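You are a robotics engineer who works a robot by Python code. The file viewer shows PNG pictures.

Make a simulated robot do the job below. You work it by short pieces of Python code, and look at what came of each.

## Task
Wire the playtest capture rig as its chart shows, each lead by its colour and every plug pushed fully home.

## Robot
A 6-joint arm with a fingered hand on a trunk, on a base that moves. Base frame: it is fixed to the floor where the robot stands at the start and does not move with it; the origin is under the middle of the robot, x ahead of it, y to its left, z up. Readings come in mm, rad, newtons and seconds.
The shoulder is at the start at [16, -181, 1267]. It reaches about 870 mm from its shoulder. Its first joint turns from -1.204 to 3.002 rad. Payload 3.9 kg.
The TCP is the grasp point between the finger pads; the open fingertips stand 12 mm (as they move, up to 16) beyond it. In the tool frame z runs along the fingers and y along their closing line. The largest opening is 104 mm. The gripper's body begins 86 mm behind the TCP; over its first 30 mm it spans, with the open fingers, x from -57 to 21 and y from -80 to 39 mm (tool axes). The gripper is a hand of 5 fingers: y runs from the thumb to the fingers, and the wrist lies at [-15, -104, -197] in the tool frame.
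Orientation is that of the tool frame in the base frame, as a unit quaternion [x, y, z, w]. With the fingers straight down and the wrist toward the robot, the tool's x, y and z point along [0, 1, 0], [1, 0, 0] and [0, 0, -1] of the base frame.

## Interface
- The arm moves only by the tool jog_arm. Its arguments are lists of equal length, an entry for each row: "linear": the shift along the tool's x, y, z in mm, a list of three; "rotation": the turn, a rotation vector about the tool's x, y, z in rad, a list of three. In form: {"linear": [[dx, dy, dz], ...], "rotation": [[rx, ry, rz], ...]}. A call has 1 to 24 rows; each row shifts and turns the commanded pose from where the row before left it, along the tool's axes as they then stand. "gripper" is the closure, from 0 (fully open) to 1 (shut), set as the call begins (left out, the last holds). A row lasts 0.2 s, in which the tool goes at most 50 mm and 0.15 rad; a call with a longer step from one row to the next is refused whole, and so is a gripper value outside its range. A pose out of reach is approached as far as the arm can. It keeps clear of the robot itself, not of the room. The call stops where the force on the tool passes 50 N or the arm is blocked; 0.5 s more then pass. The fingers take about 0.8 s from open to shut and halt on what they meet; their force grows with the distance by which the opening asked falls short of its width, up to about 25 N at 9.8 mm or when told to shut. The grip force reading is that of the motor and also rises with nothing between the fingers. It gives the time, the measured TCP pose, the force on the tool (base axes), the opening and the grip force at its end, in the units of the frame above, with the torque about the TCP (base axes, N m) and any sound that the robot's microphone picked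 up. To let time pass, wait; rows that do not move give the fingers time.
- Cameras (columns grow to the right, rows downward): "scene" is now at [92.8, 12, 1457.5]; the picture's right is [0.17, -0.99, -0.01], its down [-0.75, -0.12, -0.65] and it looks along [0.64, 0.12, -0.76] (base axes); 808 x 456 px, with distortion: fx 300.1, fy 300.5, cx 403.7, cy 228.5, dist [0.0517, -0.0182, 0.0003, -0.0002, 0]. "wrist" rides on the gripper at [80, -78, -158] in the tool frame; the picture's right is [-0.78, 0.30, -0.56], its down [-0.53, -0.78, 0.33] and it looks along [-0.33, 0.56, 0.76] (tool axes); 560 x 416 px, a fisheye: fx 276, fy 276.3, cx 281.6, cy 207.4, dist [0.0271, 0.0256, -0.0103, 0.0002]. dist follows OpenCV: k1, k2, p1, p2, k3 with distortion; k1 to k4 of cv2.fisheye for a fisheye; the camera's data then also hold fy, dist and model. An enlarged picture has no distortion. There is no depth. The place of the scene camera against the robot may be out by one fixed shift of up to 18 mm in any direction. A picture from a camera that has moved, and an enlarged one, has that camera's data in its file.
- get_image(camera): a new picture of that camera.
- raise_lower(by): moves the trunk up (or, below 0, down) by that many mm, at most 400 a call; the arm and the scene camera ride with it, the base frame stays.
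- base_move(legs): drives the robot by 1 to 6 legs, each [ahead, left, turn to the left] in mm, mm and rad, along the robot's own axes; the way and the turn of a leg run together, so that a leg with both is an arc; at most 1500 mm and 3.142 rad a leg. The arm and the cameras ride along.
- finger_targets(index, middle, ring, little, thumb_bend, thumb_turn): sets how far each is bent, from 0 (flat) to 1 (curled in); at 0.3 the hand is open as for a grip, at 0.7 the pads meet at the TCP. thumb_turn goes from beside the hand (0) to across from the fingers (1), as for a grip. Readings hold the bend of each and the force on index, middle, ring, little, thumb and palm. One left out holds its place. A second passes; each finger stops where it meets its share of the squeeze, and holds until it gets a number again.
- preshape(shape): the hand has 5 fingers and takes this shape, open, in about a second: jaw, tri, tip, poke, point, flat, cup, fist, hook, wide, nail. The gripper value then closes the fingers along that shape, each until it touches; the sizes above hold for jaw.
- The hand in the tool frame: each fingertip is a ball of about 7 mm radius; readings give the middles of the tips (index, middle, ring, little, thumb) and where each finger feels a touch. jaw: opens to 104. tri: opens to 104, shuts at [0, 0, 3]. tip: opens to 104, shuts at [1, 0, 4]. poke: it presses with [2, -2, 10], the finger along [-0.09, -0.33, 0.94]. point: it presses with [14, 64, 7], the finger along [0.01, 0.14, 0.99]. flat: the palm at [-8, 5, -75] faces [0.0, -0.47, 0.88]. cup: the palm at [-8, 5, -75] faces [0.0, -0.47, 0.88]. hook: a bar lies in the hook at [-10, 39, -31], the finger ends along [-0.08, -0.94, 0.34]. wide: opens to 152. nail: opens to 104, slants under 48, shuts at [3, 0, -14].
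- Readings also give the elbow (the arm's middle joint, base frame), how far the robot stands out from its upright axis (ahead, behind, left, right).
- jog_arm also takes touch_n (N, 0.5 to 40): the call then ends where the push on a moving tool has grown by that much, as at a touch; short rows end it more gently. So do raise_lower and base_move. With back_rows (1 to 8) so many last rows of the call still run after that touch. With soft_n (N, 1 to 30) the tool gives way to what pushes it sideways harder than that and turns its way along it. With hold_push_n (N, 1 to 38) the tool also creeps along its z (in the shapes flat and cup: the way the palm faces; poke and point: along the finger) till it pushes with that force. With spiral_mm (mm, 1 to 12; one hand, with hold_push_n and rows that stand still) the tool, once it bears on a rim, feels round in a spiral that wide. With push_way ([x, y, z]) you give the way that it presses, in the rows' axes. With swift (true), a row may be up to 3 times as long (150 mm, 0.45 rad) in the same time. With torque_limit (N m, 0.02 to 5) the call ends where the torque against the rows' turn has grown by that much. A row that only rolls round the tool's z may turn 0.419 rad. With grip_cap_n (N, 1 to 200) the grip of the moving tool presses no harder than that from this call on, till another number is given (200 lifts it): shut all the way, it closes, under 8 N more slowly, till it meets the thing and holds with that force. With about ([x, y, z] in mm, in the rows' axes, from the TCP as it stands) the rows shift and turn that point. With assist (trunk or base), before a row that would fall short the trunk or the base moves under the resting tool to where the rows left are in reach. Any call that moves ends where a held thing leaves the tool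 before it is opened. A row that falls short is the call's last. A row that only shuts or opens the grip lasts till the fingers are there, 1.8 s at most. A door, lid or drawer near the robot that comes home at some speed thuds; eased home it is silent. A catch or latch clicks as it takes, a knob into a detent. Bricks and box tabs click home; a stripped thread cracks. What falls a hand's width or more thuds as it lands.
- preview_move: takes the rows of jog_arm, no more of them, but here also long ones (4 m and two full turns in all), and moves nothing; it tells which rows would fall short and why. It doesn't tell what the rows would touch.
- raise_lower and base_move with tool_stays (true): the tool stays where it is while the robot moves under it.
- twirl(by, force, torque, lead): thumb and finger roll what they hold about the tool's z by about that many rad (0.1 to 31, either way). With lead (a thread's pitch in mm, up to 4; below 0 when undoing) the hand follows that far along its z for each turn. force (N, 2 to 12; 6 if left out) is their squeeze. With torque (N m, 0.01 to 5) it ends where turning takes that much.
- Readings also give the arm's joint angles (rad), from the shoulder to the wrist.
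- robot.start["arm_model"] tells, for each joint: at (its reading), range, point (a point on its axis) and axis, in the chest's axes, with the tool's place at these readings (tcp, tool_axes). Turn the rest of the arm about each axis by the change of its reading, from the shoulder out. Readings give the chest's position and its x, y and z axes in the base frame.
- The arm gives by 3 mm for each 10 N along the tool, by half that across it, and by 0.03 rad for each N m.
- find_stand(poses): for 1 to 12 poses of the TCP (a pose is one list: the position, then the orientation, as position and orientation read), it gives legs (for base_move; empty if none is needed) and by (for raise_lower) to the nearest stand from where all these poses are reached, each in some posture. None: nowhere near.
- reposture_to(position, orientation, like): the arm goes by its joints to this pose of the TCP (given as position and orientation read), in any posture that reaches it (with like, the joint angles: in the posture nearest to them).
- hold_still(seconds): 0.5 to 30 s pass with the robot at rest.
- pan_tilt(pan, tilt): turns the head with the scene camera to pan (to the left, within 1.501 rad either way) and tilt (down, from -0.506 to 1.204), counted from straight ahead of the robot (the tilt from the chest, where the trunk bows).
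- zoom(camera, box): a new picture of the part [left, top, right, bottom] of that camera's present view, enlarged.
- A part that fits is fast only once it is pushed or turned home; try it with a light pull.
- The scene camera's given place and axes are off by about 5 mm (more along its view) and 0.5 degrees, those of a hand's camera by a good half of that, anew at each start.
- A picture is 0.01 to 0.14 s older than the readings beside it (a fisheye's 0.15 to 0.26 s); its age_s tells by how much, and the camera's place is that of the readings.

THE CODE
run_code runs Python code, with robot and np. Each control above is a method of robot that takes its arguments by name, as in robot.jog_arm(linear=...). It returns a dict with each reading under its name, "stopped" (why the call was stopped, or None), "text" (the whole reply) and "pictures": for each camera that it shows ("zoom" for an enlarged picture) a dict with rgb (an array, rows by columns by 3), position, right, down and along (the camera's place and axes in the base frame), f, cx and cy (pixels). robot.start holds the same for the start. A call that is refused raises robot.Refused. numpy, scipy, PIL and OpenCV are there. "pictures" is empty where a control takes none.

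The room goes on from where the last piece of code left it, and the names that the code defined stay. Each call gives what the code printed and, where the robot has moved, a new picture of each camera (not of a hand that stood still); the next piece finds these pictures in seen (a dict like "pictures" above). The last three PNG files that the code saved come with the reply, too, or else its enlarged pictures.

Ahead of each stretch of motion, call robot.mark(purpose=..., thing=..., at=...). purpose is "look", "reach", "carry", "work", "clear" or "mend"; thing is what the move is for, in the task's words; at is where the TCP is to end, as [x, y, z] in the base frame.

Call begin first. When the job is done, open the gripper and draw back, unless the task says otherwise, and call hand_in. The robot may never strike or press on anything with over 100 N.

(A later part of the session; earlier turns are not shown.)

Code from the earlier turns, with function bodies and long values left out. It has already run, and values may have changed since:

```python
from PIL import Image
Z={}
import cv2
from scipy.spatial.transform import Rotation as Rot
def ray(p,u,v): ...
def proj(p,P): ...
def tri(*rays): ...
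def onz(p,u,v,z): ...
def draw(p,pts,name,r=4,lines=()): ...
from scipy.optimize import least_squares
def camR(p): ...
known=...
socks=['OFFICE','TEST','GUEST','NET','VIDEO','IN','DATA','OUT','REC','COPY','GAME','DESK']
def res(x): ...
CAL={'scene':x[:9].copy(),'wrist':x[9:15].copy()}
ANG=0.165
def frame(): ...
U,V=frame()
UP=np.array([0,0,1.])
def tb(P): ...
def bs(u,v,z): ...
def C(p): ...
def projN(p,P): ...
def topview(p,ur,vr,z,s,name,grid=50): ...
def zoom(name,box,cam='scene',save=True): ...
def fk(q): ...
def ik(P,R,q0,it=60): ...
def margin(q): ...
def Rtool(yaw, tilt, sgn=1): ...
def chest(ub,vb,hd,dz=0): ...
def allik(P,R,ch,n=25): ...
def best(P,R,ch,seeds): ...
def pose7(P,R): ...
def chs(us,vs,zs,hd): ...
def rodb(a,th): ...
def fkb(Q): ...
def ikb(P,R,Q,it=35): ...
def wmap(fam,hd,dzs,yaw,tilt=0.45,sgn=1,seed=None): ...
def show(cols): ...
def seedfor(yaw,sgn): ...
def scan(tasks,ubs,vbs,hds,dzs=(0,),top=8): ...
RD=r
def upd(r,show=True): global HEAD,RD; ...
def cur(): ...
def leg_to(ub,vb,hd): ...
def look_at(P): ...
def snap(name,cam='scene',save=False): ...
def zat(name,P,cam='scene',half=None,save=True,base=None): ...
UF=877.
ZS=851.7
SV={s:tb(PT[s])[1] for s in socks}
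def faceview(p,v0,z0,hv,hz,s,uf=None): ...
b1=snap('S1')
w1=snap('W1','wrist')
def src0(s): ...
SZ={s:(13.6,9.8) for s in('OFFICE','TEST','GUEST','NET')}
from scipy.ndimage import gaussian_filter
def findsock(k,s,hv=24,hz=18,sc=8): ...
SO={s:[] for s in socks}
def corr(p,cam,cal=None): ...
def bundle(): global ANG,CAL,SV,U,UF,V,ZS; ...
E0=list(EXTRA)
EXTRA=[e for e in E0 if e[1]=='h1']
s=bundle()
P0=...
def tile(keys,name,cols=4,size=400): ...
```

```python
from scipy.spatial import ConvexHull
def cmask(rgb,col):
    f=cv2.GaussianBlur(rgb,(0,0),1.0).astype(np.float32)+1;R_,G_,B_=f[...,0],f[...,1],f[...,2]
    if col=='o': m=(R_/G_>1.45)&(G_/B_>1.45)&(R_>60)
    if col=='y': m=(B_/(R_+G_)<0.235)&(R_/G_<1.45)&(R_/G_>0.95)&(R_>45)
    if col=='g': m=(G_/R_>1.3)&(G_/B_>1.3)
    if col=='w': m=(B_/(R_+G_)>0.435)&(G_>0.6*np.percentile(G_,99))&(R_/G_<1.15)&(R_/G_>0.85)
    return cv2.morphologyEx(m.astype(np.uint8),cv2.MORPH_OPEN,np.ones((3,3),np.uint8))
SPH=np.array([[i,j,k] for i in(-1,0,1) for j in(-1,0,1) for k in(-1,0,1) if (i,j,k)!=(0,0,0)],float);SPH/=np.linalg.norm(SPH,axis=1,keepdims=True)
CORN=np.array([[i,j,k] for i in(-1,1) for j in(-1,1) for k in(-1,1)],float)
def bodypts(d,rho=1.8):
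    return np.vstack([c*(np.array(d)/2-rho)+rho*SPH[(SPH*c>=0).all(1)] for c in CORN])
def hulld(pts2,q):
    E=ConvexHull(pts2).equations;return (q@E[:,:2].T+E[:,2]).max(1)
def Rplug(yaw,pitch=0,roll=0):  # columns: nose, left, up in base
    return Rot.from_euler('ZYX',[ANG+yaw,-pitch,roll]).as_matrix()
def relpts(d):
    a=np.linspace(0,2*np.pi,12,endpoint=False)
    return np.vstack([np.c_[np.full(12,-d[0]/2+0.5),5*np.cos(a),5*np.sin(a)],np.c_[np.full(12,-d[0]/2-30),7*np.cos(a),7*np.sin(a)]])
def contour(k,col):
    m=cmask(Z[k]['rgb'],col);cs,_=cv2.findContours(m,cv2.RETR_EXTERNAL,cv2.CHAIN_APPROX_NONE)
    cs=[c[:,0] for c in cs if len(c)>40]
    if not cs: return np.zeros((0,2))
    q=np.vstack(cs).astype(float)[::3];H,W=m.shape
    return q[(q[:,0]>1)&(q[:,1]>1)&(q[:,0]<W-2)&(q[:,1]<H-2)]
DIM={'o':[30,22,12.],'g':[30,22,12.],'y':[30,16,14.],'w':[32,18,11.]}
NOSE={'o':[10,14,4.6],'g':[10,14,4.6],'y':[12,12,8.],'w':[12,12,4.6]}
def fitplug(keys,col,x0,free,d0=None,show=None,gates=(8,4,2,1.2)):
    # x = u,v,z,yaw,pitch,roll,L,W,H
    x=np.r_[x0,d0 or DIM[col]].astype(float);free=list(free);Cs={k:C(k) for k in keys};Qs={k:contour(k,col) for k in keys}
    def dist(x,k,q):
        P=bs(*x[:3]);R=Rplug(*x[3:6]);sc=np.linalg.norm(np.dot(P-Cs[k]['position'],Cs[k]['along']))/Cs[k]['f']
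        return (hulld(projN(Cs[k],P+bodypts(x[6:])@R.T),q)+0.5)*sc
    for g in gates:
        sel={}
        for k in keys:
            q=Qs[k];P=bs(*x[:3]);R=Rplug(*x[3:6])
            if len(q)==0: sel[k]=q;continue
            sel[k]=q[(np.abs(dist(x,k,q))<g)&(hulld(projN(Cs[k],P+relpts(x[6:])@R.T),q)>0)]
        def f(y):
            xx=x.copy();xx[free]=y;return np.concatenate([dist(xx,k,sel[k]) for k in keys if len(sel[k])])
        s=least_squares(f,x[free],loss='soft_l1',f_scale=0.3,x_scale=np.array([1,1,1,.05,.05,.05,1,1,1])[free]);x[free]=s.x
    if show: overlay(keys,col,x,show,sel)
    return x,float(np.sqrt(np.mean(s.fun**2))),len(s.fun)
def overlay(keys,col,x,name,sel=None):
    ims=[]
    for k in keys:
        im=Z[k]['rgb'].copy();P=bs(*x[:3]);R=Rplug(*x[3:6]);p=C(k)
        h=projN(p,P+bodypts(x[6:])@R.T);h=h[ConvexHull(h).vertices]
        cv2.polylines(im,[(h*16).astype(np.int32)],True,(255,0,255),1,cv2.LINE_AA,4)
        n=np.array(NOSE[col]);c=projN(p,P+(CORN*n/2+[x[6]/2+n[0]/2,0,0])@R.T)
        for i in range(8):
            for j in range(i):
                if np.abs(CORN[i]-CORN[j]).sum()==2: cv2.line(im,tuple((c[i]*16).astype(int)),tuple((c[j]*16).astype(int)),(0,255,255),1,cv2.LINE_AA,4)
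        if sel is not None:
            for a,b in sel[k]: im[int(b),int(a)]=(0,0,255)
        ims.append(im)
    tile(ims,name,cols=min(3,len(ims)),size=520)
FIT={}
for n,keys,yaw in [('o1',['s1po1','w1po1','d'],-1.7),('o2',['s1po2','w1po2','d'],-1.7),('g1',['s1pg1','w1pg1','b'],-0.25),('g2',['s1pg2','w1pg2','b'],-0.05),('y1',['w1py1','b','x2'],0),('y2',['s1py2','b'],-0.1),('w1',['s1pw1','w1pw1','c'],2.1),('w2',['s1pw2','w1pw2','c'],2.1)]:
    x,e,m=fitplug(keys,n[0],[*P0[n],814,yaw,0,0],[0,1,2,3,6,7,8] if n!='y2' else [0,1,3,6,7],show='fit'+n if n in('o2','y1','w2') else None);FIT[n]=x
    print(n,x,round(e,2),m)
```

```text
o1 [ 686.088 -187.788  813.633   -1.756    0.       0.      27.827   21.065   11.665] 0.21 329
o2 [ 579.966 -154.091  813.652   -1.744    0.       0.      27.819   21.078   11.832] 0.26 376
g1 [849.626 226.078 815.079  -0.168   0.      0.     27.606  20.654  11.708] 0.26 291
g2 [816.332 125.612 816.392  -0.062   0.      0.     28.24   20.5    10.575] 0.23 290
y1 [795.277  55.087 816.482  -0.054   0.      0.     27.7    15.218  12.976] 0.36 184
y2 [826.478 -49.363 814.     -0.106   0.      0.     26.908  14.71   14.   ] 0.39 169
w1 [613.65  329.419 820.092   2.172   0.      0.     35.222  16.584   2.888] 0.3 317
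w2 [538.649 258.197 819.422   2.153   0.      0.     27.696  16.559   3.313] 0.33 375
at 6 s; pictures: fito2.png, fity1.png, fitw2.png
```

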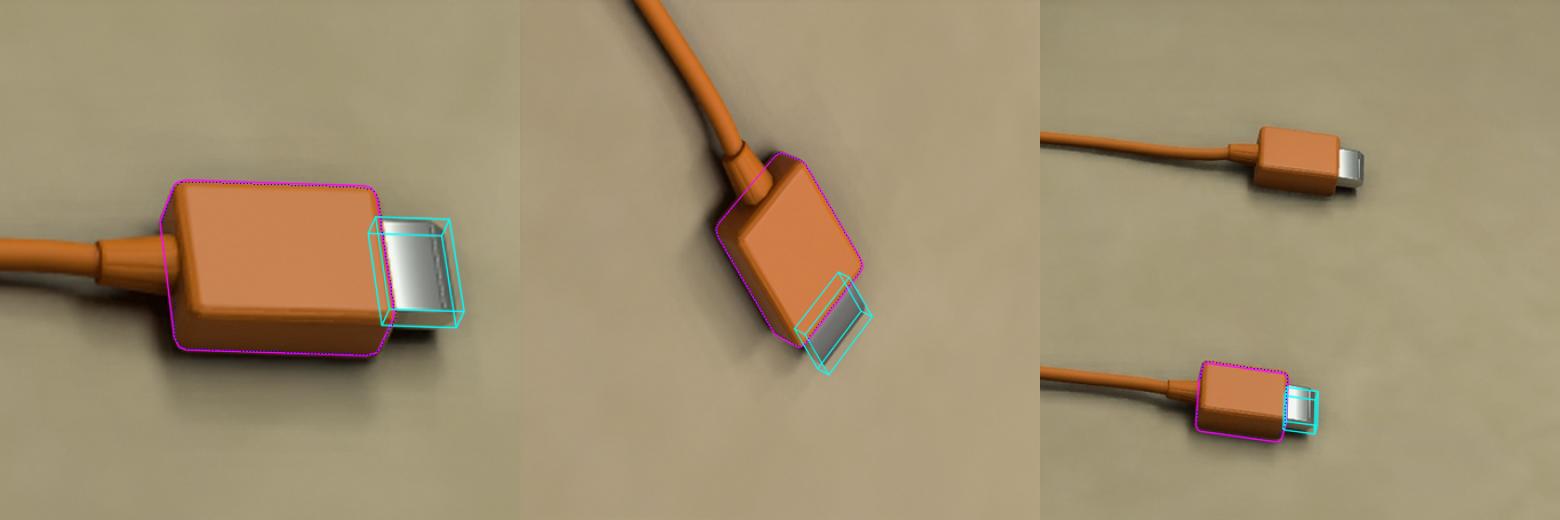

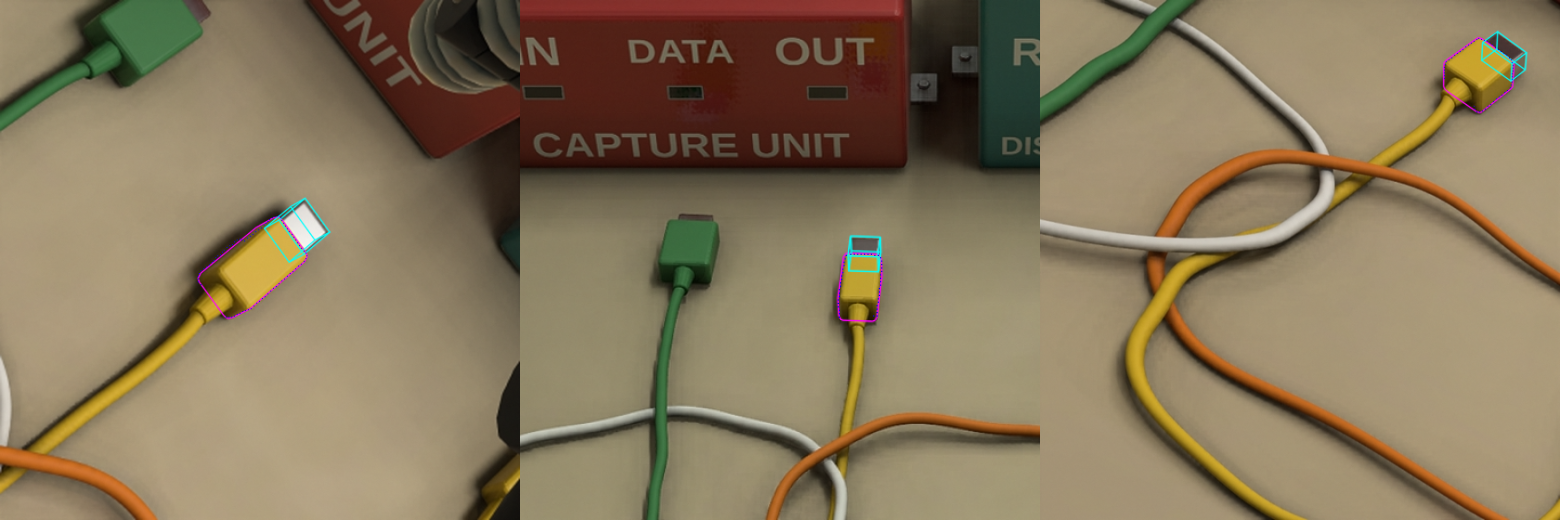

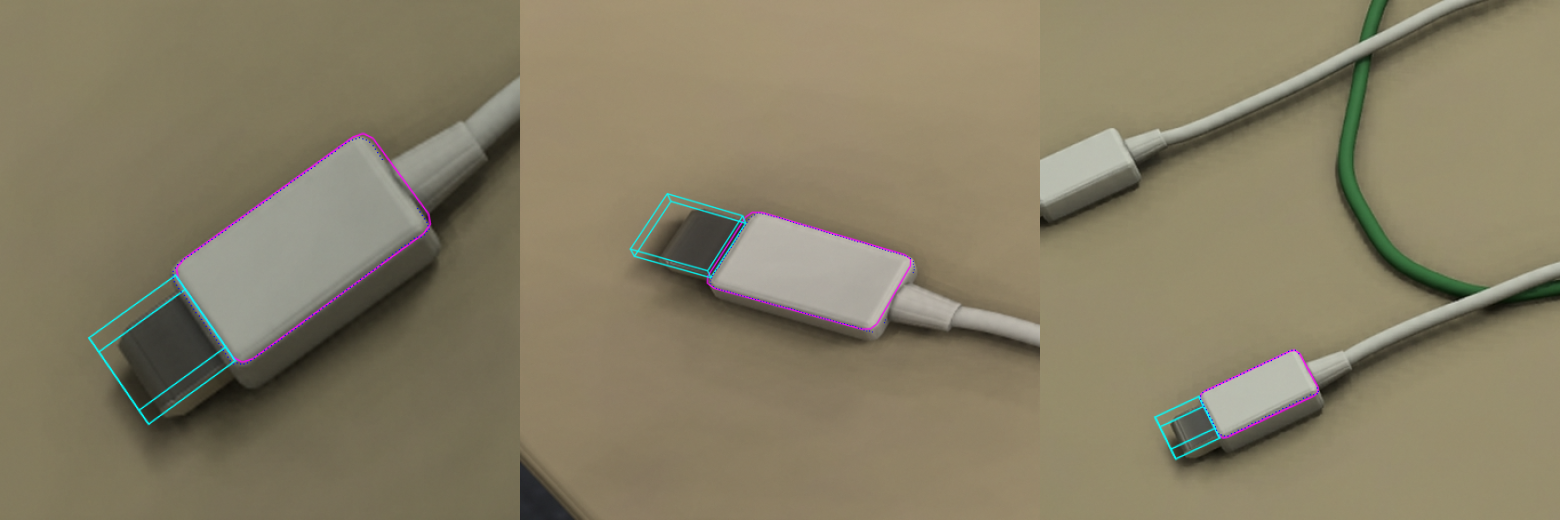

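```python
DIM={'o':[28,21,12.],'g':[28,21,12.],'y':[28,15.6,14.],'w':[28,17,12.]};NOSE={'o':[9,14,4.6],'g':[9,14,4.6],'y':[12,11.7,8.],'w':[12,12,4.6]}
ZT=807.8
def chestnow():
    return np.array(RD['chest position']),np.array(RD['chest axes']).T
def iknow(P,R,seed=None):
    c,Rc=chestnow();q,e=ik(Rc.T@(P-c),Rc.T@R,seed if seed is not None else RD['joint angles'],100);return q,e
x=FIT['o2'];Pg=bs(x[0],x[1],ZT+90);Rg=Rtool(x[3],0.1,-1)
q,e=iknow(Pg,Rg,seedfor(x[3],-1));print(q,e,margin(q))
robot.mark(purpose='reach',thing='orange lead plug',at=bs(x[0],x[1],ZT+11.5).tolist())
try:
    r=upd(robot.reposture_to(position=Pg.tolist(),orientation=Rot.from_matrix(Rg).as_quat().tolist(),like=q.tolist()))
except robot.Refused as ex: print('refused',ex)
```

```text
[-0.499  0.685  0.     2.229 -0.002 -1.312  0.99 ] 3.91883685210438e-06 0.28408204790928737
t 12.3 stop None tcp [ 579.2 -154.1  896.8] F [-0.9 -0.1 -1. ] w 103.9 gf 0.2 q [-0.48  0.64  2.23 -0.02 -1.32  0.96] snd []
at 12 s; pictures: scene, wrist
```

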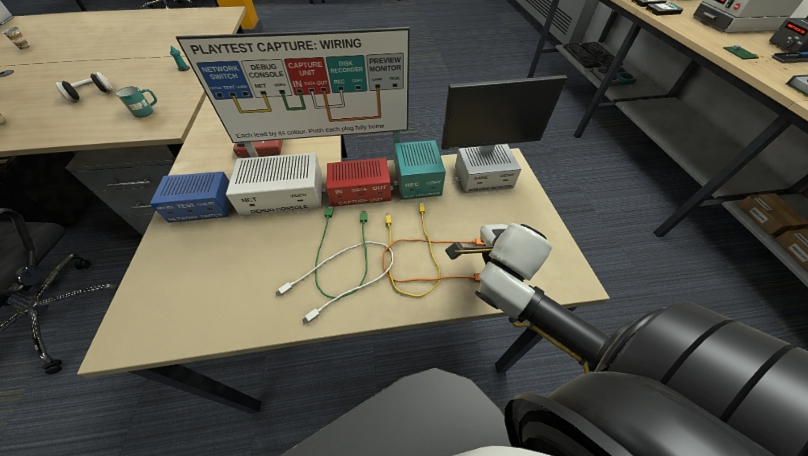

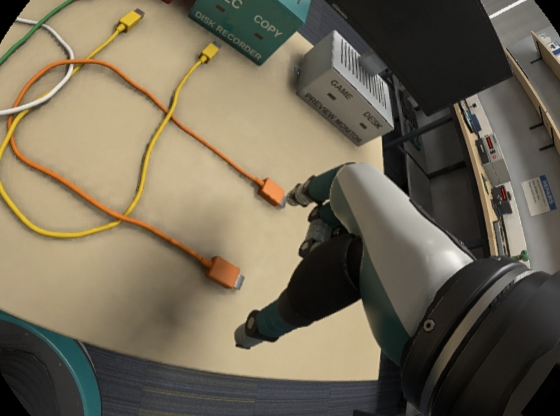

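```python
def addsocks(tag,cam,ss,thr=0.75):
    b=snap(tag,cam)
    for s in ss:
        k=tag+'_'+s;zat(k,bs(UF,SV[s],ZS),cam,save=False,base=b)
        mx,v,z,px=findsock(k,s,16,12);print(s,round(mx,2),round(v-SV[s],1),round(z-ZS,1),end=' | ')
        if mx>thr: SO[s].append((k,*px))
    print();return b
w2=addsocks('W2','wrist',['COPY','GAME','DESK']);b2=addsocks('S2','scene',['IN','OUT','GAME','DESK'])
s=bundle()
for n in('o1','o2'):
    zat('w2p'+n,bs(*FIT[n][:3]),'wrist',half=40,save=False,base=w2)
    for keys in (['s1p'+n,'w1p'+n,'d','w2p'+n],['w1p'+n,'w2p'+n]):
        x,e,m=fitplug(keys,'o',FIT[n][:6],[0,1,2,3],show='fit' if n=='o2' and len(keys)>2 else None);print(n,x,e,m)
    FIT[n]=x
```

```text
COPY 0.91 -1.8 2.1 | GAME 0.99 -2.5 1.9 | DESK 0.99 -3.0 1.9 | 
IN 0.89 0.5 -0.1 | OUT 0.89 0.5 0.0 | GAME 0.99 0.8 0.1 | DESK 0.99 0.6 0.1 | 
cost 8.7 144 {'scene': array([-1.353, -0.63 ,  2.596,  0.003,  0.002, -0.002, -0.753,  0.362, -4.761,  6.48 , 12.563, -4.761]), 'wrist': array([-0.593,  0.667, -5.671,  0.002,  0.006,  0.006])} 
ZS,ANG,UF [859.903   0.165 865.687] [2.369 0.002 2.109] 
 {'OFFICE': np.float64(639.9), 'TEST': np.float64(589.7), 'GUEST': np.float64(539.6), 'NET': np.float64(429.4), 'VIDEO': np.float64(299.5), 'IN': np.float64(187.6), 'DATA': np.float64(129.6), 'OUT': np.float64(71.7), 'REC': np.float64(-23.1), 'COPY': np.float64(-87.0), 'GAME': np.float64(-229.5), 'DESK': np.float64(-309.2)} [3.  2.8 2.6 2.3 2.1 1.9 1.9 1.9 1.9 1.9 2.1 2.3]
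o1 [ 680.916 -184.955  819.465   -1.755    0.       0.      28.      21.      12.   ] 0.41480758772845155 472
o1 [ 681.491 -185.707  818.355   -1.757    0.       0.      28.      21.      12.   ] 0.4107663639365602 256
o2 [ 573.83  -150.201  822.612   -1.753    0.       0.      28.      21.      12.   ] 0.5705755109417195 523
o2 [ 576.439 -155.164  812.192   -1.748    0.       0.      28.      21.      12.   ] 0.6561908471447462 321
at 12 s; pictures: fit.png
```

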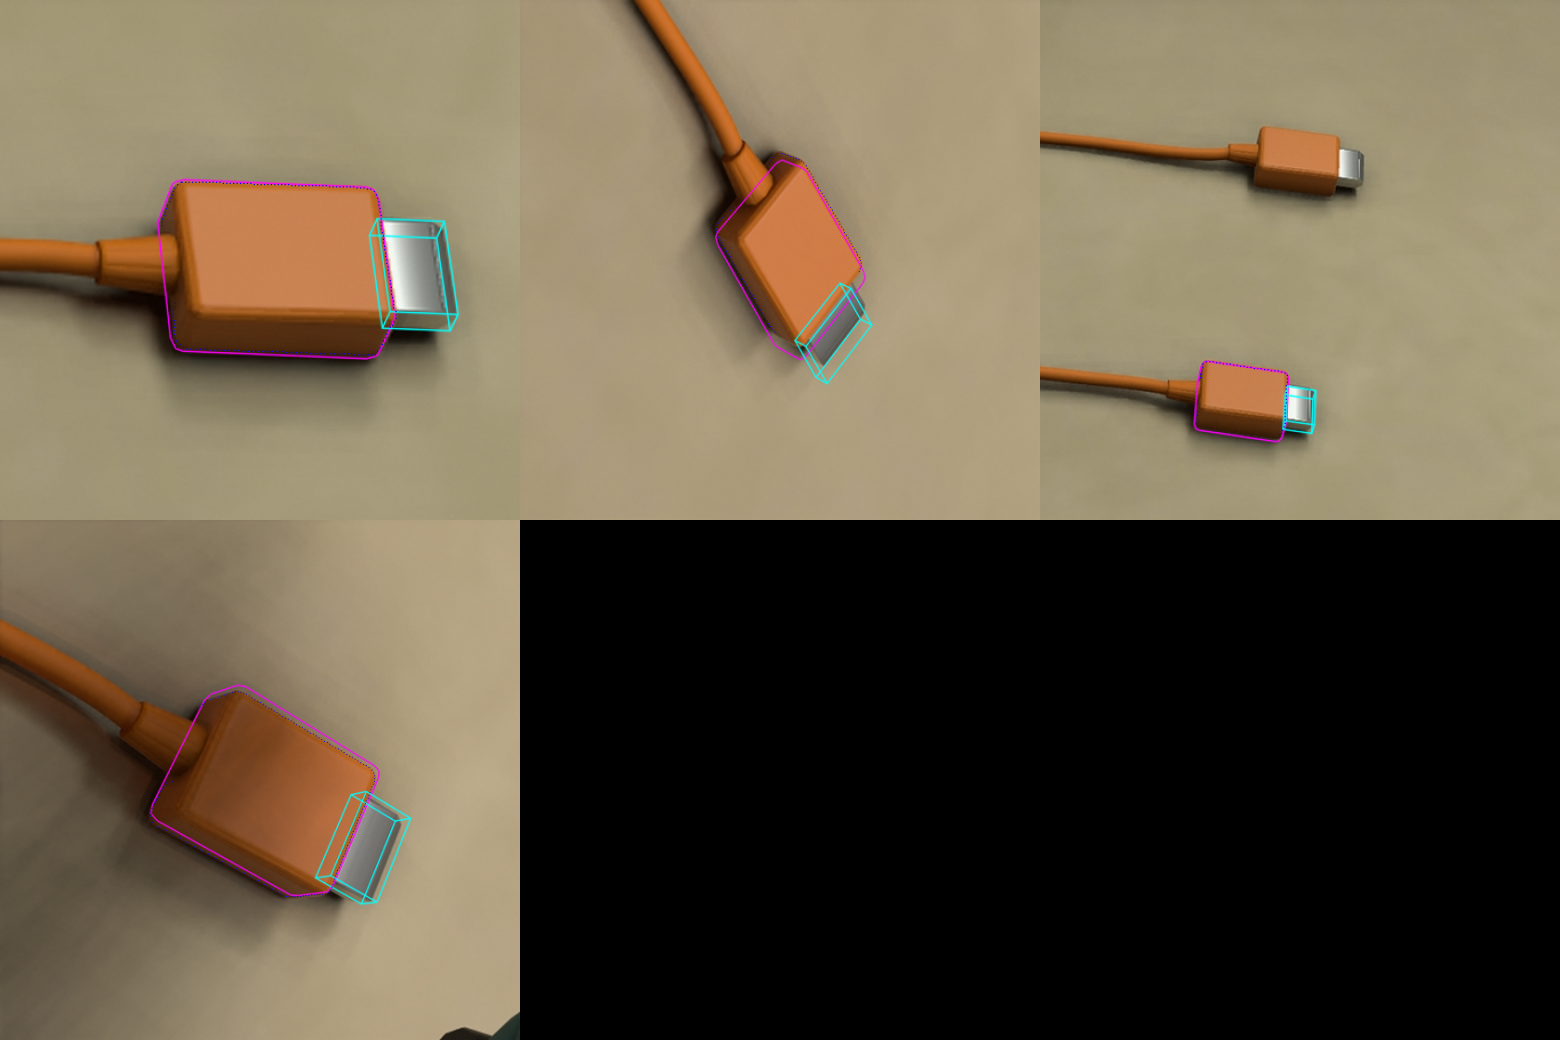

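```python
TIES={}
def addtie(n,k,x=None):
    x=np.array(FIT[n] if x is None else x);x[2]=ZT+DIM[n[0]][2]/2
    y,e,m=fitplug([k],n[0],x[:6],[0,1,3],gates=(12,6,3,1.2))
    TIES.setdefault(n,[]).append((k,*proj(C(k),bs(*y[:3]))));print(n,k,y[:4],round(e,2),m);return y
ZT=814.
for n,keys in [('o1',['s1po1','w1po1','d','w2po1']),('o2',['s1po2','w1po2','d','w2po2']),('g1',['s1pg1','w1pg1','b']),('g2',['s1pg2','w1pg2','b'])]:
    for k in keys: addtie(n,k)
TOUCH=[]
FS={'scene':0.,'wrist':0.}
def projf(p,P,eps):
    q=np.array(P,float)-p['position'];c=np.array([q@p['right'],q@p['down'],q@p['along']]);rr=np.hypot(c[0],c[1]);th=np.arctan2(rr,c[2])
    t=np.tan(th*(1+eps)) if p['cam']=='wrist' else np.tan(th)*(1+eps)
    return np.array([p['cx'],p['cy']])+p['f']*t*c[:2]/rr
def bundle(fs=1e-5,apply=True):
    global CAL,ANG,U,V,UF,ZS,SV,ZT
    tn=list(TIES)
    keys=set(o[0] for s in socks for o in SO[s])|set(e[1] for e in EXTRA)|set(o[0] for n in tn for o in TIES[n])
    poses=sorted(set(tuple(np.round(Z[k]['position'],0)) for k in keys));pi={k:poses.index(tuple(np.round(Z[k]['position'],0))) for k in keys}
    nt=len(tn);RC={k:camR(Z[k]) for k in keys}
    def res(x):
        cal={'scene':x[:12],'wrist':x[12:18]};zs,ang,dd=x[18:21];vs=x[21:33];zt=x[33];ep={'scene':x[34],'wrist':x[35]};tp=x[36:36+2*nt].reshape(-1,2);e=x[36+2*nt:].reshape(-1,6)
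        Cc={};cache={}
        for k in keys:
            if pi[k] not in cache:
                c={kk:vv.copy() for kk,vv in cal.items()};c[Z[k]['cam']][:6]+=e[pi[k]];cache[pi[k]]=corr(Z[k],Z[k]['cam'],c)
            Cc[k]=dict(cache[pi[k]],f=Z[k]['f'],cx=Z[k]['cx'],cy=Z[k]['cy'])
        r=[x[:3]/np.array([3,3,5]),x[3:6]/0.006,x[6:12]/10,x[12:15]/np.array([2.5,2.5,3.5]),x[15:18]/0.004,x[34:36]/fs,e[:,:3]/0.4,e[:,3:]/0.001]
        u=np.array([np.cos(ang),np.sin(ang),0]);vv=np.array([-np.sin(ang),np.cos(ang),0])
        def ob(P,k,a,b): r.append((projf(Cc[k],P,ep[Z[k]['cam']])-[a,b])/Cc[k]['f']*((P-Cc[k]['position'])@Cc[k]['along'])/0.3)
        for s,v in zip(socks,vs):
            for o in SO[s]: ob(dd*u+v*vv+zs*UP,*o)
        for n,p in zip(tn,tp):
            for o in TIES[n]: ob(np.r_[p,zt+DIM[n[0]][2]/2],*o)
        for Q,k,a,b,sg in EXTRA: r.append((projf(Cc[k],Q,ep[Z[k]['cam']])-[a,b])/sg)
        for kind,val,sg in TOUCH: r.append([({'zt':zt,'zs':zs,'uf':dd}[kind]-val)/sg])
        return np.concatenate([np.ravel(a) for a in r])
    x0=np.concatenate([CAL['scene'],CAL['wrist'],[ZS,ANG,UF],[SV[s] for s in socks],[ZT,0,0],np.ravel([bs(*FIT[n][:3])[:2] for n in tn]),np.zeros(6*len(poses))])
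    s=least_squares(res,x0,x_scale='jac',max_nfev=12);x=s.x
    sd=np.sqrt(np.diag(np.linalg.inv(s.jac.T@s.jac)))
    if apply: CAL={'scene':x[:12].copy(),'wrist':x[12:18].copy()};ZS,ANG,UF=x[18:21];SV=dict(zip(socks,x[21:33]));U,V=frame();ZT=x[33]
    print('cost',round(s.cost,1),len(s.fun),x[:12],x[12:18],'eps',x[34:36]*100,sd[34:36]*100,'\nZS,ANG,UF,ZT',x[[18,19,20,33]],sd[[18,19,20,33]],'\n',x[21:33].round(1))
    print({n:tb(np.r_[p,0])[:2].round(1).tolist() for n,p in zip(tn,x[36:36+2*nt].reshape(-1,2))})
    return s
s=bundle(0.02,False);s=bundle()
```

```text
o1 s1po1 [ 680.623 -184.831  820.      -1.752] 0.25 170
o1 w1po1 [ 680.789 -183.525  820.      -1.751] 0.21 113
o1 d [ 683.583 -184.8    820.      -1.75 ] 0.79 58
o1 w2po1 [ 680.386 -185.063  820.      -1.759] 0.08 143
o2 s1po2 [ 575.221 -151.405  820.      -1.743] 0.19 188
o2 w1po2 [ 575.463 -150.15   820.      -1.738] 0.19 136
o2 d [ 577.143 -151.069  820.      -1.746] 0.66 75
o2 w2po2 [ 573.815 -151.245  820.      -1.742] 0.09 187
g1 s1pg1 [844.09  226.712 820.     -0.159] 0.21 147
g1 w1pg1 [844.415 227.246 820.     -0.163] 0.44 90
g1 b [844.906 227.144 820.     -0.138] 0.4 51
g2 s1pg2 [811.922 126.761 820.     -0.05 ] 0.36 149
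g2 w1pg2 [812.122 127.001 820.     -0.051] 0.34 87
g2 b [812.846 127.273 820.     -0.031] 0.54 53
cost 16.6 174 [-1.588 -0.044  1.204  0.008  0.003 -0.004 -0.831 -0.87  -4.949  3.051 14.426 -4.949] [ 0.497 -2.757 -5.746 -0.002  0.006  0.003] eps [ 0.401 -0.26 ] [0.586 0.223] 
ZS,ANG,UF,ZT [861.033   0.168 866.522 818.469] [2.283 0.003 2.231 2.255] 
 [ 636.5  586.6  536.6  426.8  297.2  185.4  127.5   69.6  -25.2  -89.  -231.7 -311.5]
{'o1': [680.1, -182.6], 'o2': [574.8, -149.3], 'g1': [841.4, 226.9], 'g2': [809.7, 127.5]}
cost 18.0 174 [-1.428 -0.196  1.951  0.007  0.003 -0.003 -1.629  0.337 -5.907  5.682 13.52  -5.907] [ 0.995 -1.896 -8.096 -0.002  0.005  0.003] eps [ 0. -0.] [0.001 0.001] 
ZS,ANG,UF,ZT [862.088   0.167 864.976 819.846] [2.196 0.002 2.011 2.099] 
 [ 636.4  586.5  536.6  426.9  297.5  185.8  128.    70.2  -24.5  -88.2 -230.6 -310.3]
{'o1': [678.1, -183.8], 'o2': [573.1, -150.3], 'g1': [840.4, 224.3], 'g2': [808.4, 125.1]}
at 12 s; pictures: none, as the robot has not moved
```

```python
from scipy.spatial.transform import Slerp
from scipy.interpolate import CubicSpline,PchipInterpolator
def plan(wps,vmax=40,wmax=0.13,start=None,ease=True):
    P0_,R0_=start or cur();Ps=[P0_]+[np.array(w[0],float) for w in wps];Rs=[R0_]+[w[1] for w in wps]
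    seg=[max(np.linalg.norm(Ps[i+1]-Ps[i])/vmax,Rot.from_matrix(Rs[i].T@Rs[i+1]).magnitude()/wmax,1e-3) for i in range(len(wps))]
    T=np.r_[0,np.cumsum(seg)];sl=Slerp(T,Rot.from_matrix(Rs))
    if len(wps)>1: f=PchipInterpolator(T,np.array(Ps))
    else: f=lambda t: Ps[0]+np.outer(t/T[-1],Ps[1]-Ps[0])
    td=np.linspace(0,T[-1],400);Pd=f(td);Rd=sl(td)
    ds=np.maximum(np.linalg.norm(np.diff(Pd,axis=0),axis=1)/vmax,(Rd[:-1].inv()*Rd[1:]).magnitude()/wmax)+1e-9;S=np.r_[0,np.cumsum(ds)]
    n=int(np.ceil(S[-1]+(1 if ease and S[-1]>1.5 else 0)));w=np.ones(n)
    if ease and n>2: w[0]=w[-1]=0.5
    t=np.interp(np.r_[0,np.cumsum(w)]/w.sum()*S[-1],S,td)
    return f(t),sl(np.clip(t,0,T[-1])).as_matrix()
def rows_of(P,R):
    return [(R[i].T@(P[i+1]-P[i])).tolist() for i in range(len(P)-1)],[Rot.from_matrix(R[i].T@R[i+1]).as_rotvec().tolist() for i in range(len(P)-1)]
def checkpath(P,R):
    q=np.array(RD['joint angles']);ms=[];c,Rc=chestnow()
    for p,r in zip(P,R):
        q,e=ik(Rc.T@(p-c),Rc.T@r,q,40);ms.append(margin(q) if e<3e-3 else -1)
    return np.round(ms,2),q
def go(wps,vmax=40,wmax=0.13,ease=True,dry=False,**kw):
    P,R=plan(wps,vmax,wmax,ease=ease);L,W=rows_of(P,R)
    ms,q=checkpath(P,R)
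    if dry or ms[1:].min()<0:
        print('rows',len(L),'margins',ms,q)
        if not dry: print('NOT MOVED')
        return None
    nb=int(np.ceil(len(L)/24));ed=np.linspace(0,len(L),nb+1).round().astype(int)
    for a,b in zip(ed[:-1],ed[1:]):
        r=upd(robot.jog_arm(linear=L[a:b],rotation=W[a:b],**kw))
        if r['stopped']: break
    return r
yaw=-1.745;Rg=Rtool(yaw,0.1,-1)
r=go([(bs(573.5,-151,820+42),Rg)],vmax=20,gripper=0.56)
print(r['fingertips'])
w3=snap('W3','wrist');zat('w3po2',bs(573.5,-151,826),'wrist',half=50,base=w3)
FIT['o2'][:2]=573.1,-150.3
addtie('o2','w3po2')
for keys in (['w2po2','w3po2'],):
    x,e,m=fitplug(keys,'o',[573.1,-150.3,826,yaw,0,0],[0,1,2,3],show='fit');print(x,e,m)
```

```text
t 13.3 stop None tcp [ 573.4 -150.9  862. ] F [0.1 0.1 0.1] w 49.6 gf 2.4 q [-0.47  0.5   2.13 -0.11 -1.24  0.87] snd []
[[1.4, 29.0, 3.5], [-8.7, -3.6, -47.6], [-24.4, -6.2, -55.9], [-36.0, -8.4, -61.9], [0.1, -31.9, 3.6]]
o2 w3po2 [ 573.559 -149.648  825.846   -1.728] 0.35 160
[ 573.988 -151.484  823.399   -1.741    0.       0.      28.      21.      12.   ] 0.2820999666643945 347
at 13 s; pictures: scene, wrist, w3po2.png, fit.png
```

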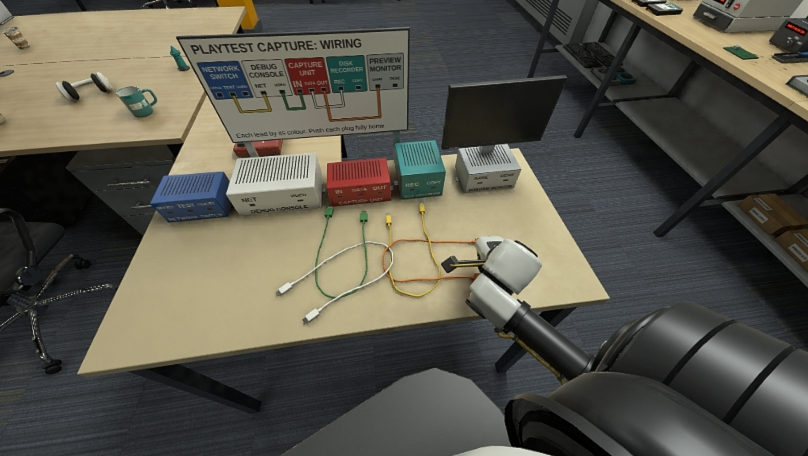

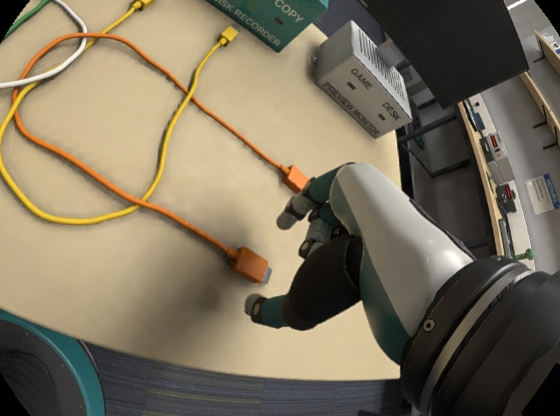

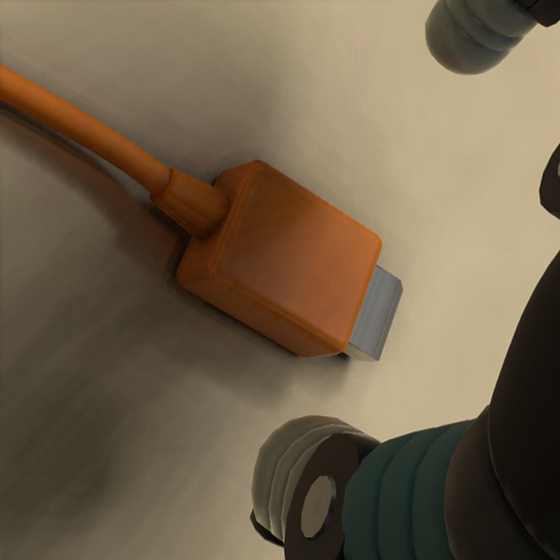

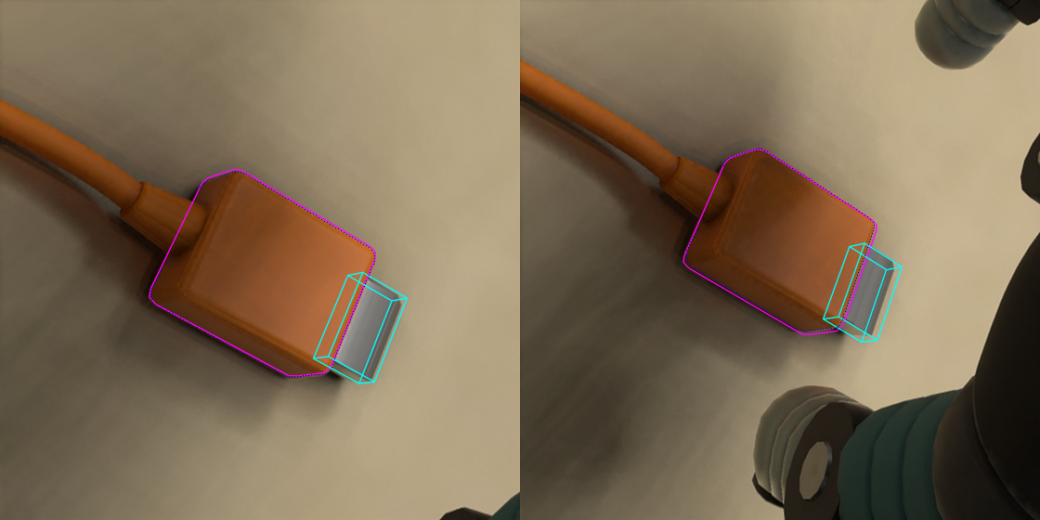

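```python
def line(dirs,**kw):
    # dirs: list of shifts in base axes, no turn
    P,R=cur();return upd(robot.jog_arm(linear=[(R.T@np.array(d,float)).tolist() for d in dirs],rotation=[[0,0,0]]*len(dirs),**kw))
r=line([-5*UP]*5+[-2*UP]*12,touch_n=2.0)
print(r['text'])
w4=snap('W4','wrist');zat('w4po2',bs(573.5,-151,826),'wrist',half=55,base=w4)
```

```text
t 15.8 stop stopped in row 10: the force on the tool changed by as much as was asked; the commanded pose now lies on the row's line, as far along as the tool got tcp [ 575.3 -150.8  831.2] F [0.3 0.  0.5] w 45.3 gf 0.1 q [-0.45  0.44  2.04 -0.15 -1.15  0.84] snd []
time_s: 15.8
position: [592.4, -53.1, 831.2]
orientation: [0.709, 0.704, -0.036, 0.036]
wrist_force: [0.3, 0.1, 0.5]
torque: [0.02, -0.02, 0.01]
width: 45.3
finger_force: 0.1
shape: tip
bend: [0.52, 0.93, 0.95, 0.96, 0.53, 1.0]
finger forces: [0.2, 0.0, 0.0, 0.0, 0.5, 0.0]
fingertips: [[-0.7, 29.7, 3.8], [-9.0, -3.2, -47.7], [-25.7, -7.2, -55.0], [-37.1, -8.2, -61.7], [-0.2, -30.5, 2.7]]
touch: [-, -, -, -, [2.5, -35.4, 12.6]]
joint angles: [-0.45, 0.436, 0.0, 2.037, -0.152, -1.152, 0.838]
elbow: [219.4, -203.9, 1033.6]
joints allow a turn about the tool's z of: [1.571, -2.618]
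trunk travel left (down, up): [-420.0, 37.0]
robot x, y, heading: [131.2, 118.3, 0.551]
stands out: [353.0, 319.0, 294.0, 446.0]
chest position: [108.5, 102.0, 1317.5]
chest axes: [[0.8528, 0.5223, -0.0037], [-0.5223, 0.8528, 0.003], [0.0047, -0.0006, 1.0]]
head pan, tilt: [-0.524, 0.911]
stopped in row 10: the force on the tool changed by as much as was asked; the commanded pose now lies on the row's line, as far along as the tool got
at 16 s; pictures: scene, wrist, w4po2.png
```

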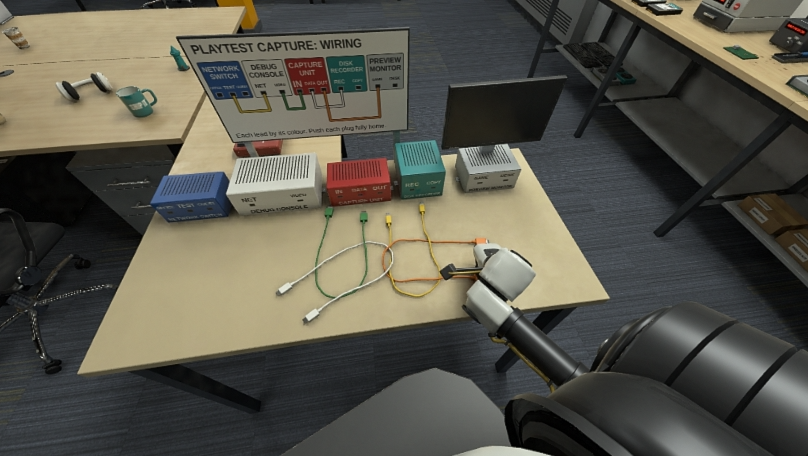

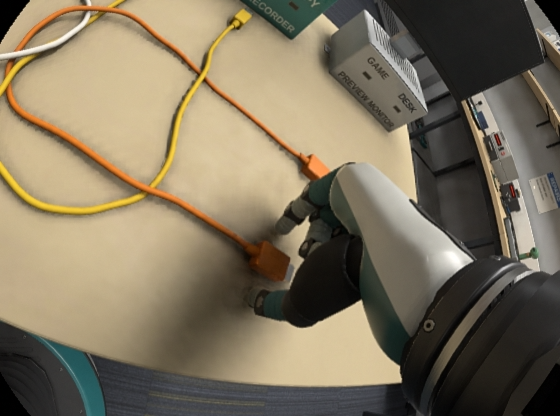

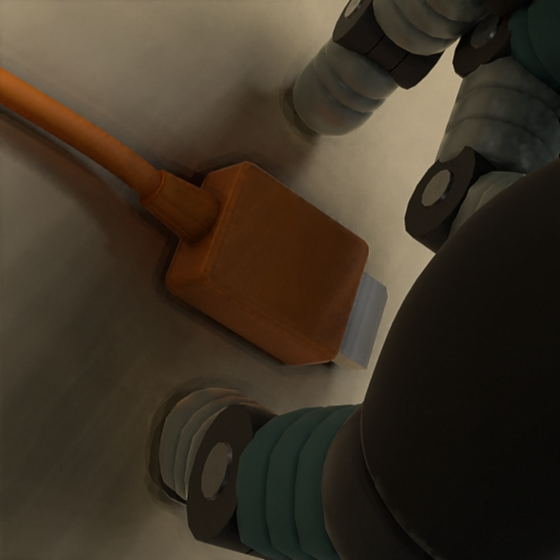

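```python
TOUCH.append(('zt',819.6,0.7))
r=line([0*UP],gripper=1.0)
print(r['text'])
w5=snap('W5','wrist');zat('w5po2',bs(573.5,-151,826),'wrist',half=55,base=w5)
robot.mark(purpose='carry',thing='orange lead plug, out of the weave with the yellow lead',at=bs(672,0,832).tolist())
r=line([5*UP,10*UP,10*UP,5*UP])
print(r['text'])
w6=snap('W6','wrist');zat('w6po2',cur()[0],'wrist',half=55,base=w6)
```

```text
t 16.6 stop None tcp [ 575.  -150.7  831.6] F [-0.5 -0.   2.8] w 29.7 gf 0.0 q [-0.45  0.44  2.04 -0.15 -1.15  0.84] snd []
time_s: 16.6
position: [592.0, -53.0, 831.6]
orientation: [0.709, 0.704, -0.036, 0.036]
wrist_force: [-0.5, -0.1, 2.8]
mean force: [-0.3, -0.01, 1.14]
torque: [0.02, 0.08, 0.0]
width: 29.7
finger_force: 0.0
shape: tip
bend: [0.58, 0.93, 0.95, 0.96, 0.59, 1.0]
finger forces: [0.0, 0.0, 0.0, 0.0, 1.9, 0.1]
fingertips: [[0.8, 22.0, 4.2], [-9.0, -3.2, -47.7], [-25.7, -7.2, -55.0], [-37.1, -8.2, -61.7], [0.4, -23.4, 2.8]]
touch: [-, -, -, -, [3.4, -26.5, 11.8]]
joint angles: [-0.45, 0.436, 0.0, 2.039, -0.15, -1.154, 0.838]
elbow: [219.4, -203.9, 1033.6]
joints allow a turn about the tool's z of: [1.571, -2.618]
trunk travel left (down, up): [-420.0, 37.0]
robot x, y, heading: [131.2, 118.3, 0.551]
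stands out: [349.0, 319.0, 294.0, 446.0]
chest position: [108.1, 102.1, 1317.5]
chest axes: [[0.8528, 0.5222, -0.0035], [-0.5222, 0.8528, 0.0028], [0.0044, -0.0006, 1.0]]
head pan, tilt: [-0.524, 0.911]
t 17.9 stop None tcp [ 573.8 -150.2  861.5] F [ 0.3 -0.5 -0.8] w 13.3 gf 24.8 q [-0.46  0.5   2.13 -0.11 -1.24  0.86] snd []
time_s: 17.9
position: [590.8, -52.7, 861.5]
orientation: [0.709, 0.704, -0.036, 0.036]
wrist_force: [0.4, -0.4, -0.8]
torque: [-0.02, -0.03, 0.0]
width: 13.3
finger_force: 24.8
shape: tip
bend: [0.64, 0.98, 0.99, 1.0, 0.65, 1.0]
finger forces: [24.4, 0.0, 0.0, 0.0, 24.3, 0.1]
fingertips: [[0.4, 15.7, 3.9], [-7.8, -3.7, -53.9], [-24.8, -6.3, -62.0], [-36.6, -7.3, -67.7], [-0.8, -13.5, 2.7]]
touch: [[1.8, 11.1, 3.9], -, -, -, [0.1, -10.3, 2.8]]
joint angles: [-0.463, 0.499, 0.0, 2.131, -0.108, -1.239, 0.864]
elbow: [227.0, -216.8, 1044.8]
joints allow a turn about the tool's z of: [1.396, -1.222]
trunk travel left (down, up): [-420.0, 37.0]
robot x, y, heading: [131.2, 118.3, 0.551]
stands out: [349.0, 319.0, 294.0, 446.0]
chest position: [108.5, 102.0, 1317.5]
chest axes: [[0.8528, 0.5223, -0.0037], [-0.5222, 0.8528, 0.0031], [0.0047, -0.0007, 1.0]]
head pan, tilt: [-0.524, 0.911]
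at 18 s; pictures: scene, wrist, w5po2.png, w6po2.png
```

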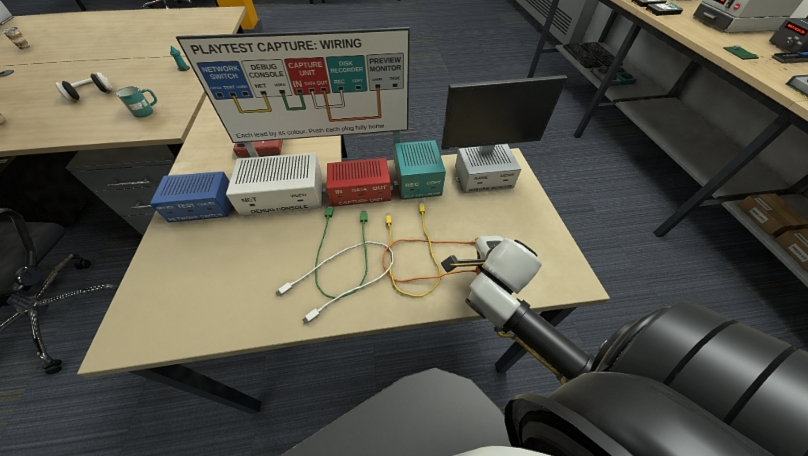

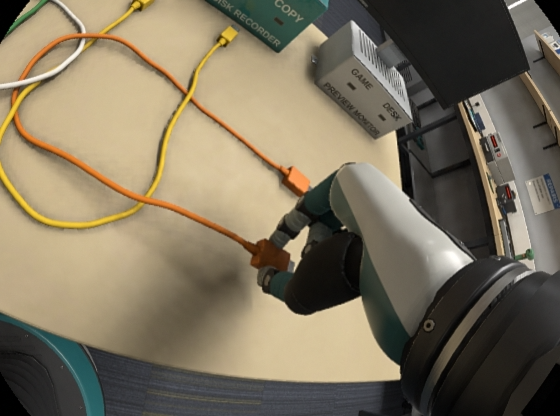

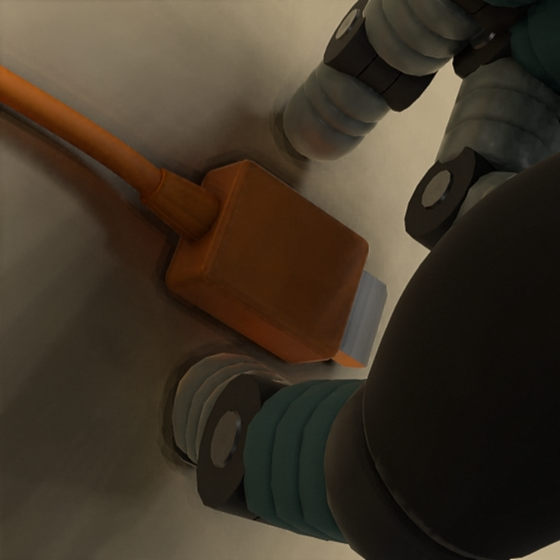

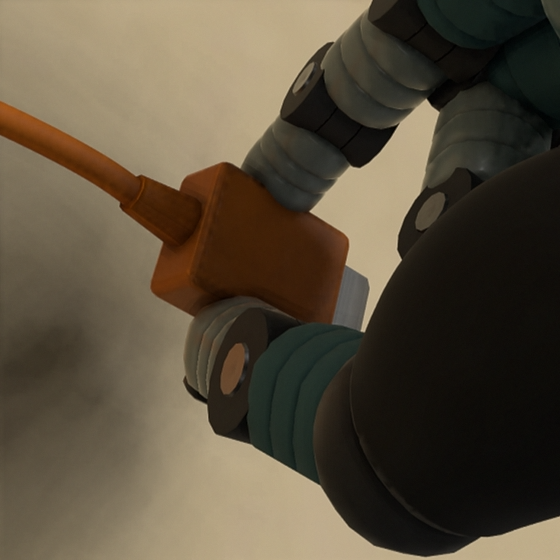

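```python
s=bundle()
def plug_in_tool(x):
    P,R=cur();return R.T@(bs(*x[:3])-P),R.T@Rplug(*x[3:6])
x,e,m=fitplug(['w4po2'],'o',[573.5,-151,825.6,-1.74,0,0],[0,1,3],show='fit0');print(x,e,m)
x,e,m=fitplug(['w4po2'],'o',x[:6],[0,1,2,3,4,5]);print(x,e,m)
x,e,m=fitplug(['w6po2'],'o',[573.5,-151,855.6,-1.74,0,0],[0,1,2,3,4,5],show='fit',gates=(4,2,1,0.6));print(x,e,m);print(*plug_in_tool(x))
```

```text
cost 18.6 183 [-1.427 -0.163  1.895  0.008  0.002 -0.003 -1.564  0.256 -5.967  5.732 13.544 -5.967] [ 1.22  -1.954 -7.783 -0.001  0.005  0.003] eps [ 0. -0.] [0.001 0.001] 
ZS,ANG,UF,ZT [861.918   0.167 865.602 819.548] [0.998 0.002 1.724 0.659] 
 [ 636.5  586.6  536.7  426.9  297.4  185.7  127.8   70.   -24.7  -88.4 -231.  -310.6]
{'o1': [678.7, -184.1], 'o2': [573.7, -150.6], 'g1': [841.1, 224.2], 'g2': [809.1, 125.0]}
[ 573.159 -149.096  825.6     -1.727    0.       0.      28.      21.      12.   ] 0.45440947014363664 152
[ 576.209 -154.79   818.272   -1.804    0.013   -0.086   28.      21.      12.   ] 0.4228720548468864 170
[ 577.52  -153.336  849.171   -1.698    0.039   -0.061   28.      21.      12.   ] 0.13853437354327786 100
[-1.107  4.196 12.508] [[-0.997  0.05  -0.06 ]
 [ 0.047  0.997  0.059]
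 [ 0.063  0.056 -0.996]]
at 18 s; pictures: fit0.png, fit.png
```

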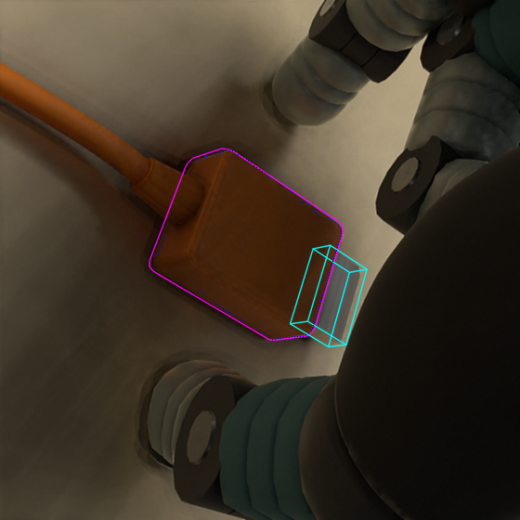

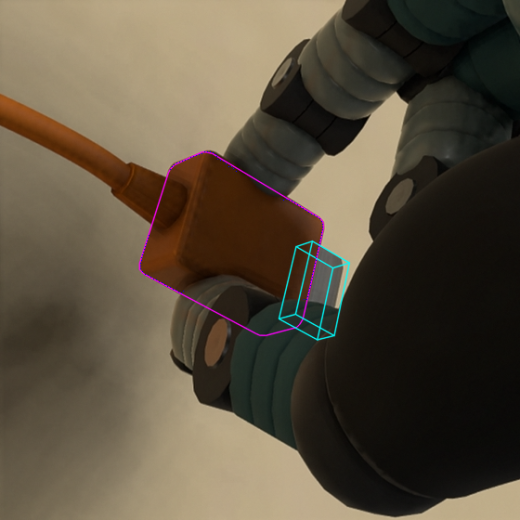

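```python
def cmask(rgb,col):
    f=cv2.GaussianBlur(rgb,(0,0),1.0).astype(np.float32)+1;R_,G_,B_=f[...,0],f[...,1],f[...,2]
    if col=='o': m=(R_/G_>1.55)&(G_/B_>1.45)&(R_>25)
    if col=='y': m=(B_/(R_+G_)<0.235)&(R_/G_<1.5)&(R_/G_>0.95)&(R_>25)
    if col=='g': m=(G_/R_>1.25)&(G_/B_>1.3)&(G_>12)
    if col=='w': m=(B_/(R_+G_)>0.435)&(G_>0.6*np.percentile(G_,99))&(R_/G_<1.15)&(R_/G_>0.85)
    return cv2.morphologyEx(m.astype(np.uint8),cv2.MORPH_OPEN,np.ones((3,3),np.uint8))
for keys in (['s1po2','w1po2','w2po2'],['w2po2','w3po2','w4po2']):
    x,e,m=fitplug(keys,'o',[573.5,-151,825.6,-1.74,0,0],[0,1,2,3,6,7,8]);print(x,e,m)
for k in ('s1po2','w1po2','w2po2','w3po2','w4po2'):
    x,e,m=fitplug([k],'o',[573.5,-151,825.6,-1.74,0,0],[0,1,3,6,7,8]);print(k,x,e,m)
b=snap('S3');zoom('a3',[270,180,500,330])
im=topview('a3',(480,880),(-260,380),ZT+4,1.6,'top')
```

```text
[ 574.235 -151.665  823.036   -1.745    0.       0.      27.797   20.751   12.795] 0.4315643141671823 507
[ 575.056 -153.078  819.632   -1.742    0.       0.      28.247   21.093   13.815] 0.34232452896165544 529
s1po2 [ 572.878 -150.534  825.6     -1.745    0.       0.      27.435   20.22    13.076] 0.09939484991027771 190
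w1po2 [ 574.527 -150.224  825.6     -1.742    0.       0.      27.222   20.385   13.391] 0.15741432447491474 139
w2po2 [ 573.305 -150.412  825.6     -1.745    0.       0.      27.441   20.398   14.263] 0.16427420787005825 185
w3po2 [ 573.551 -149.788  825.6     -1.739    0.       0.      27.059   20.249   13.634] 0.1761092341056989 158
w4po2 [ 572.923 -148.712  825.6     -1.734    0.       0.      27.55    20.777   12.672] 0.25416683243355115 184
at 18 s; pictures: a3.png, top.png
```

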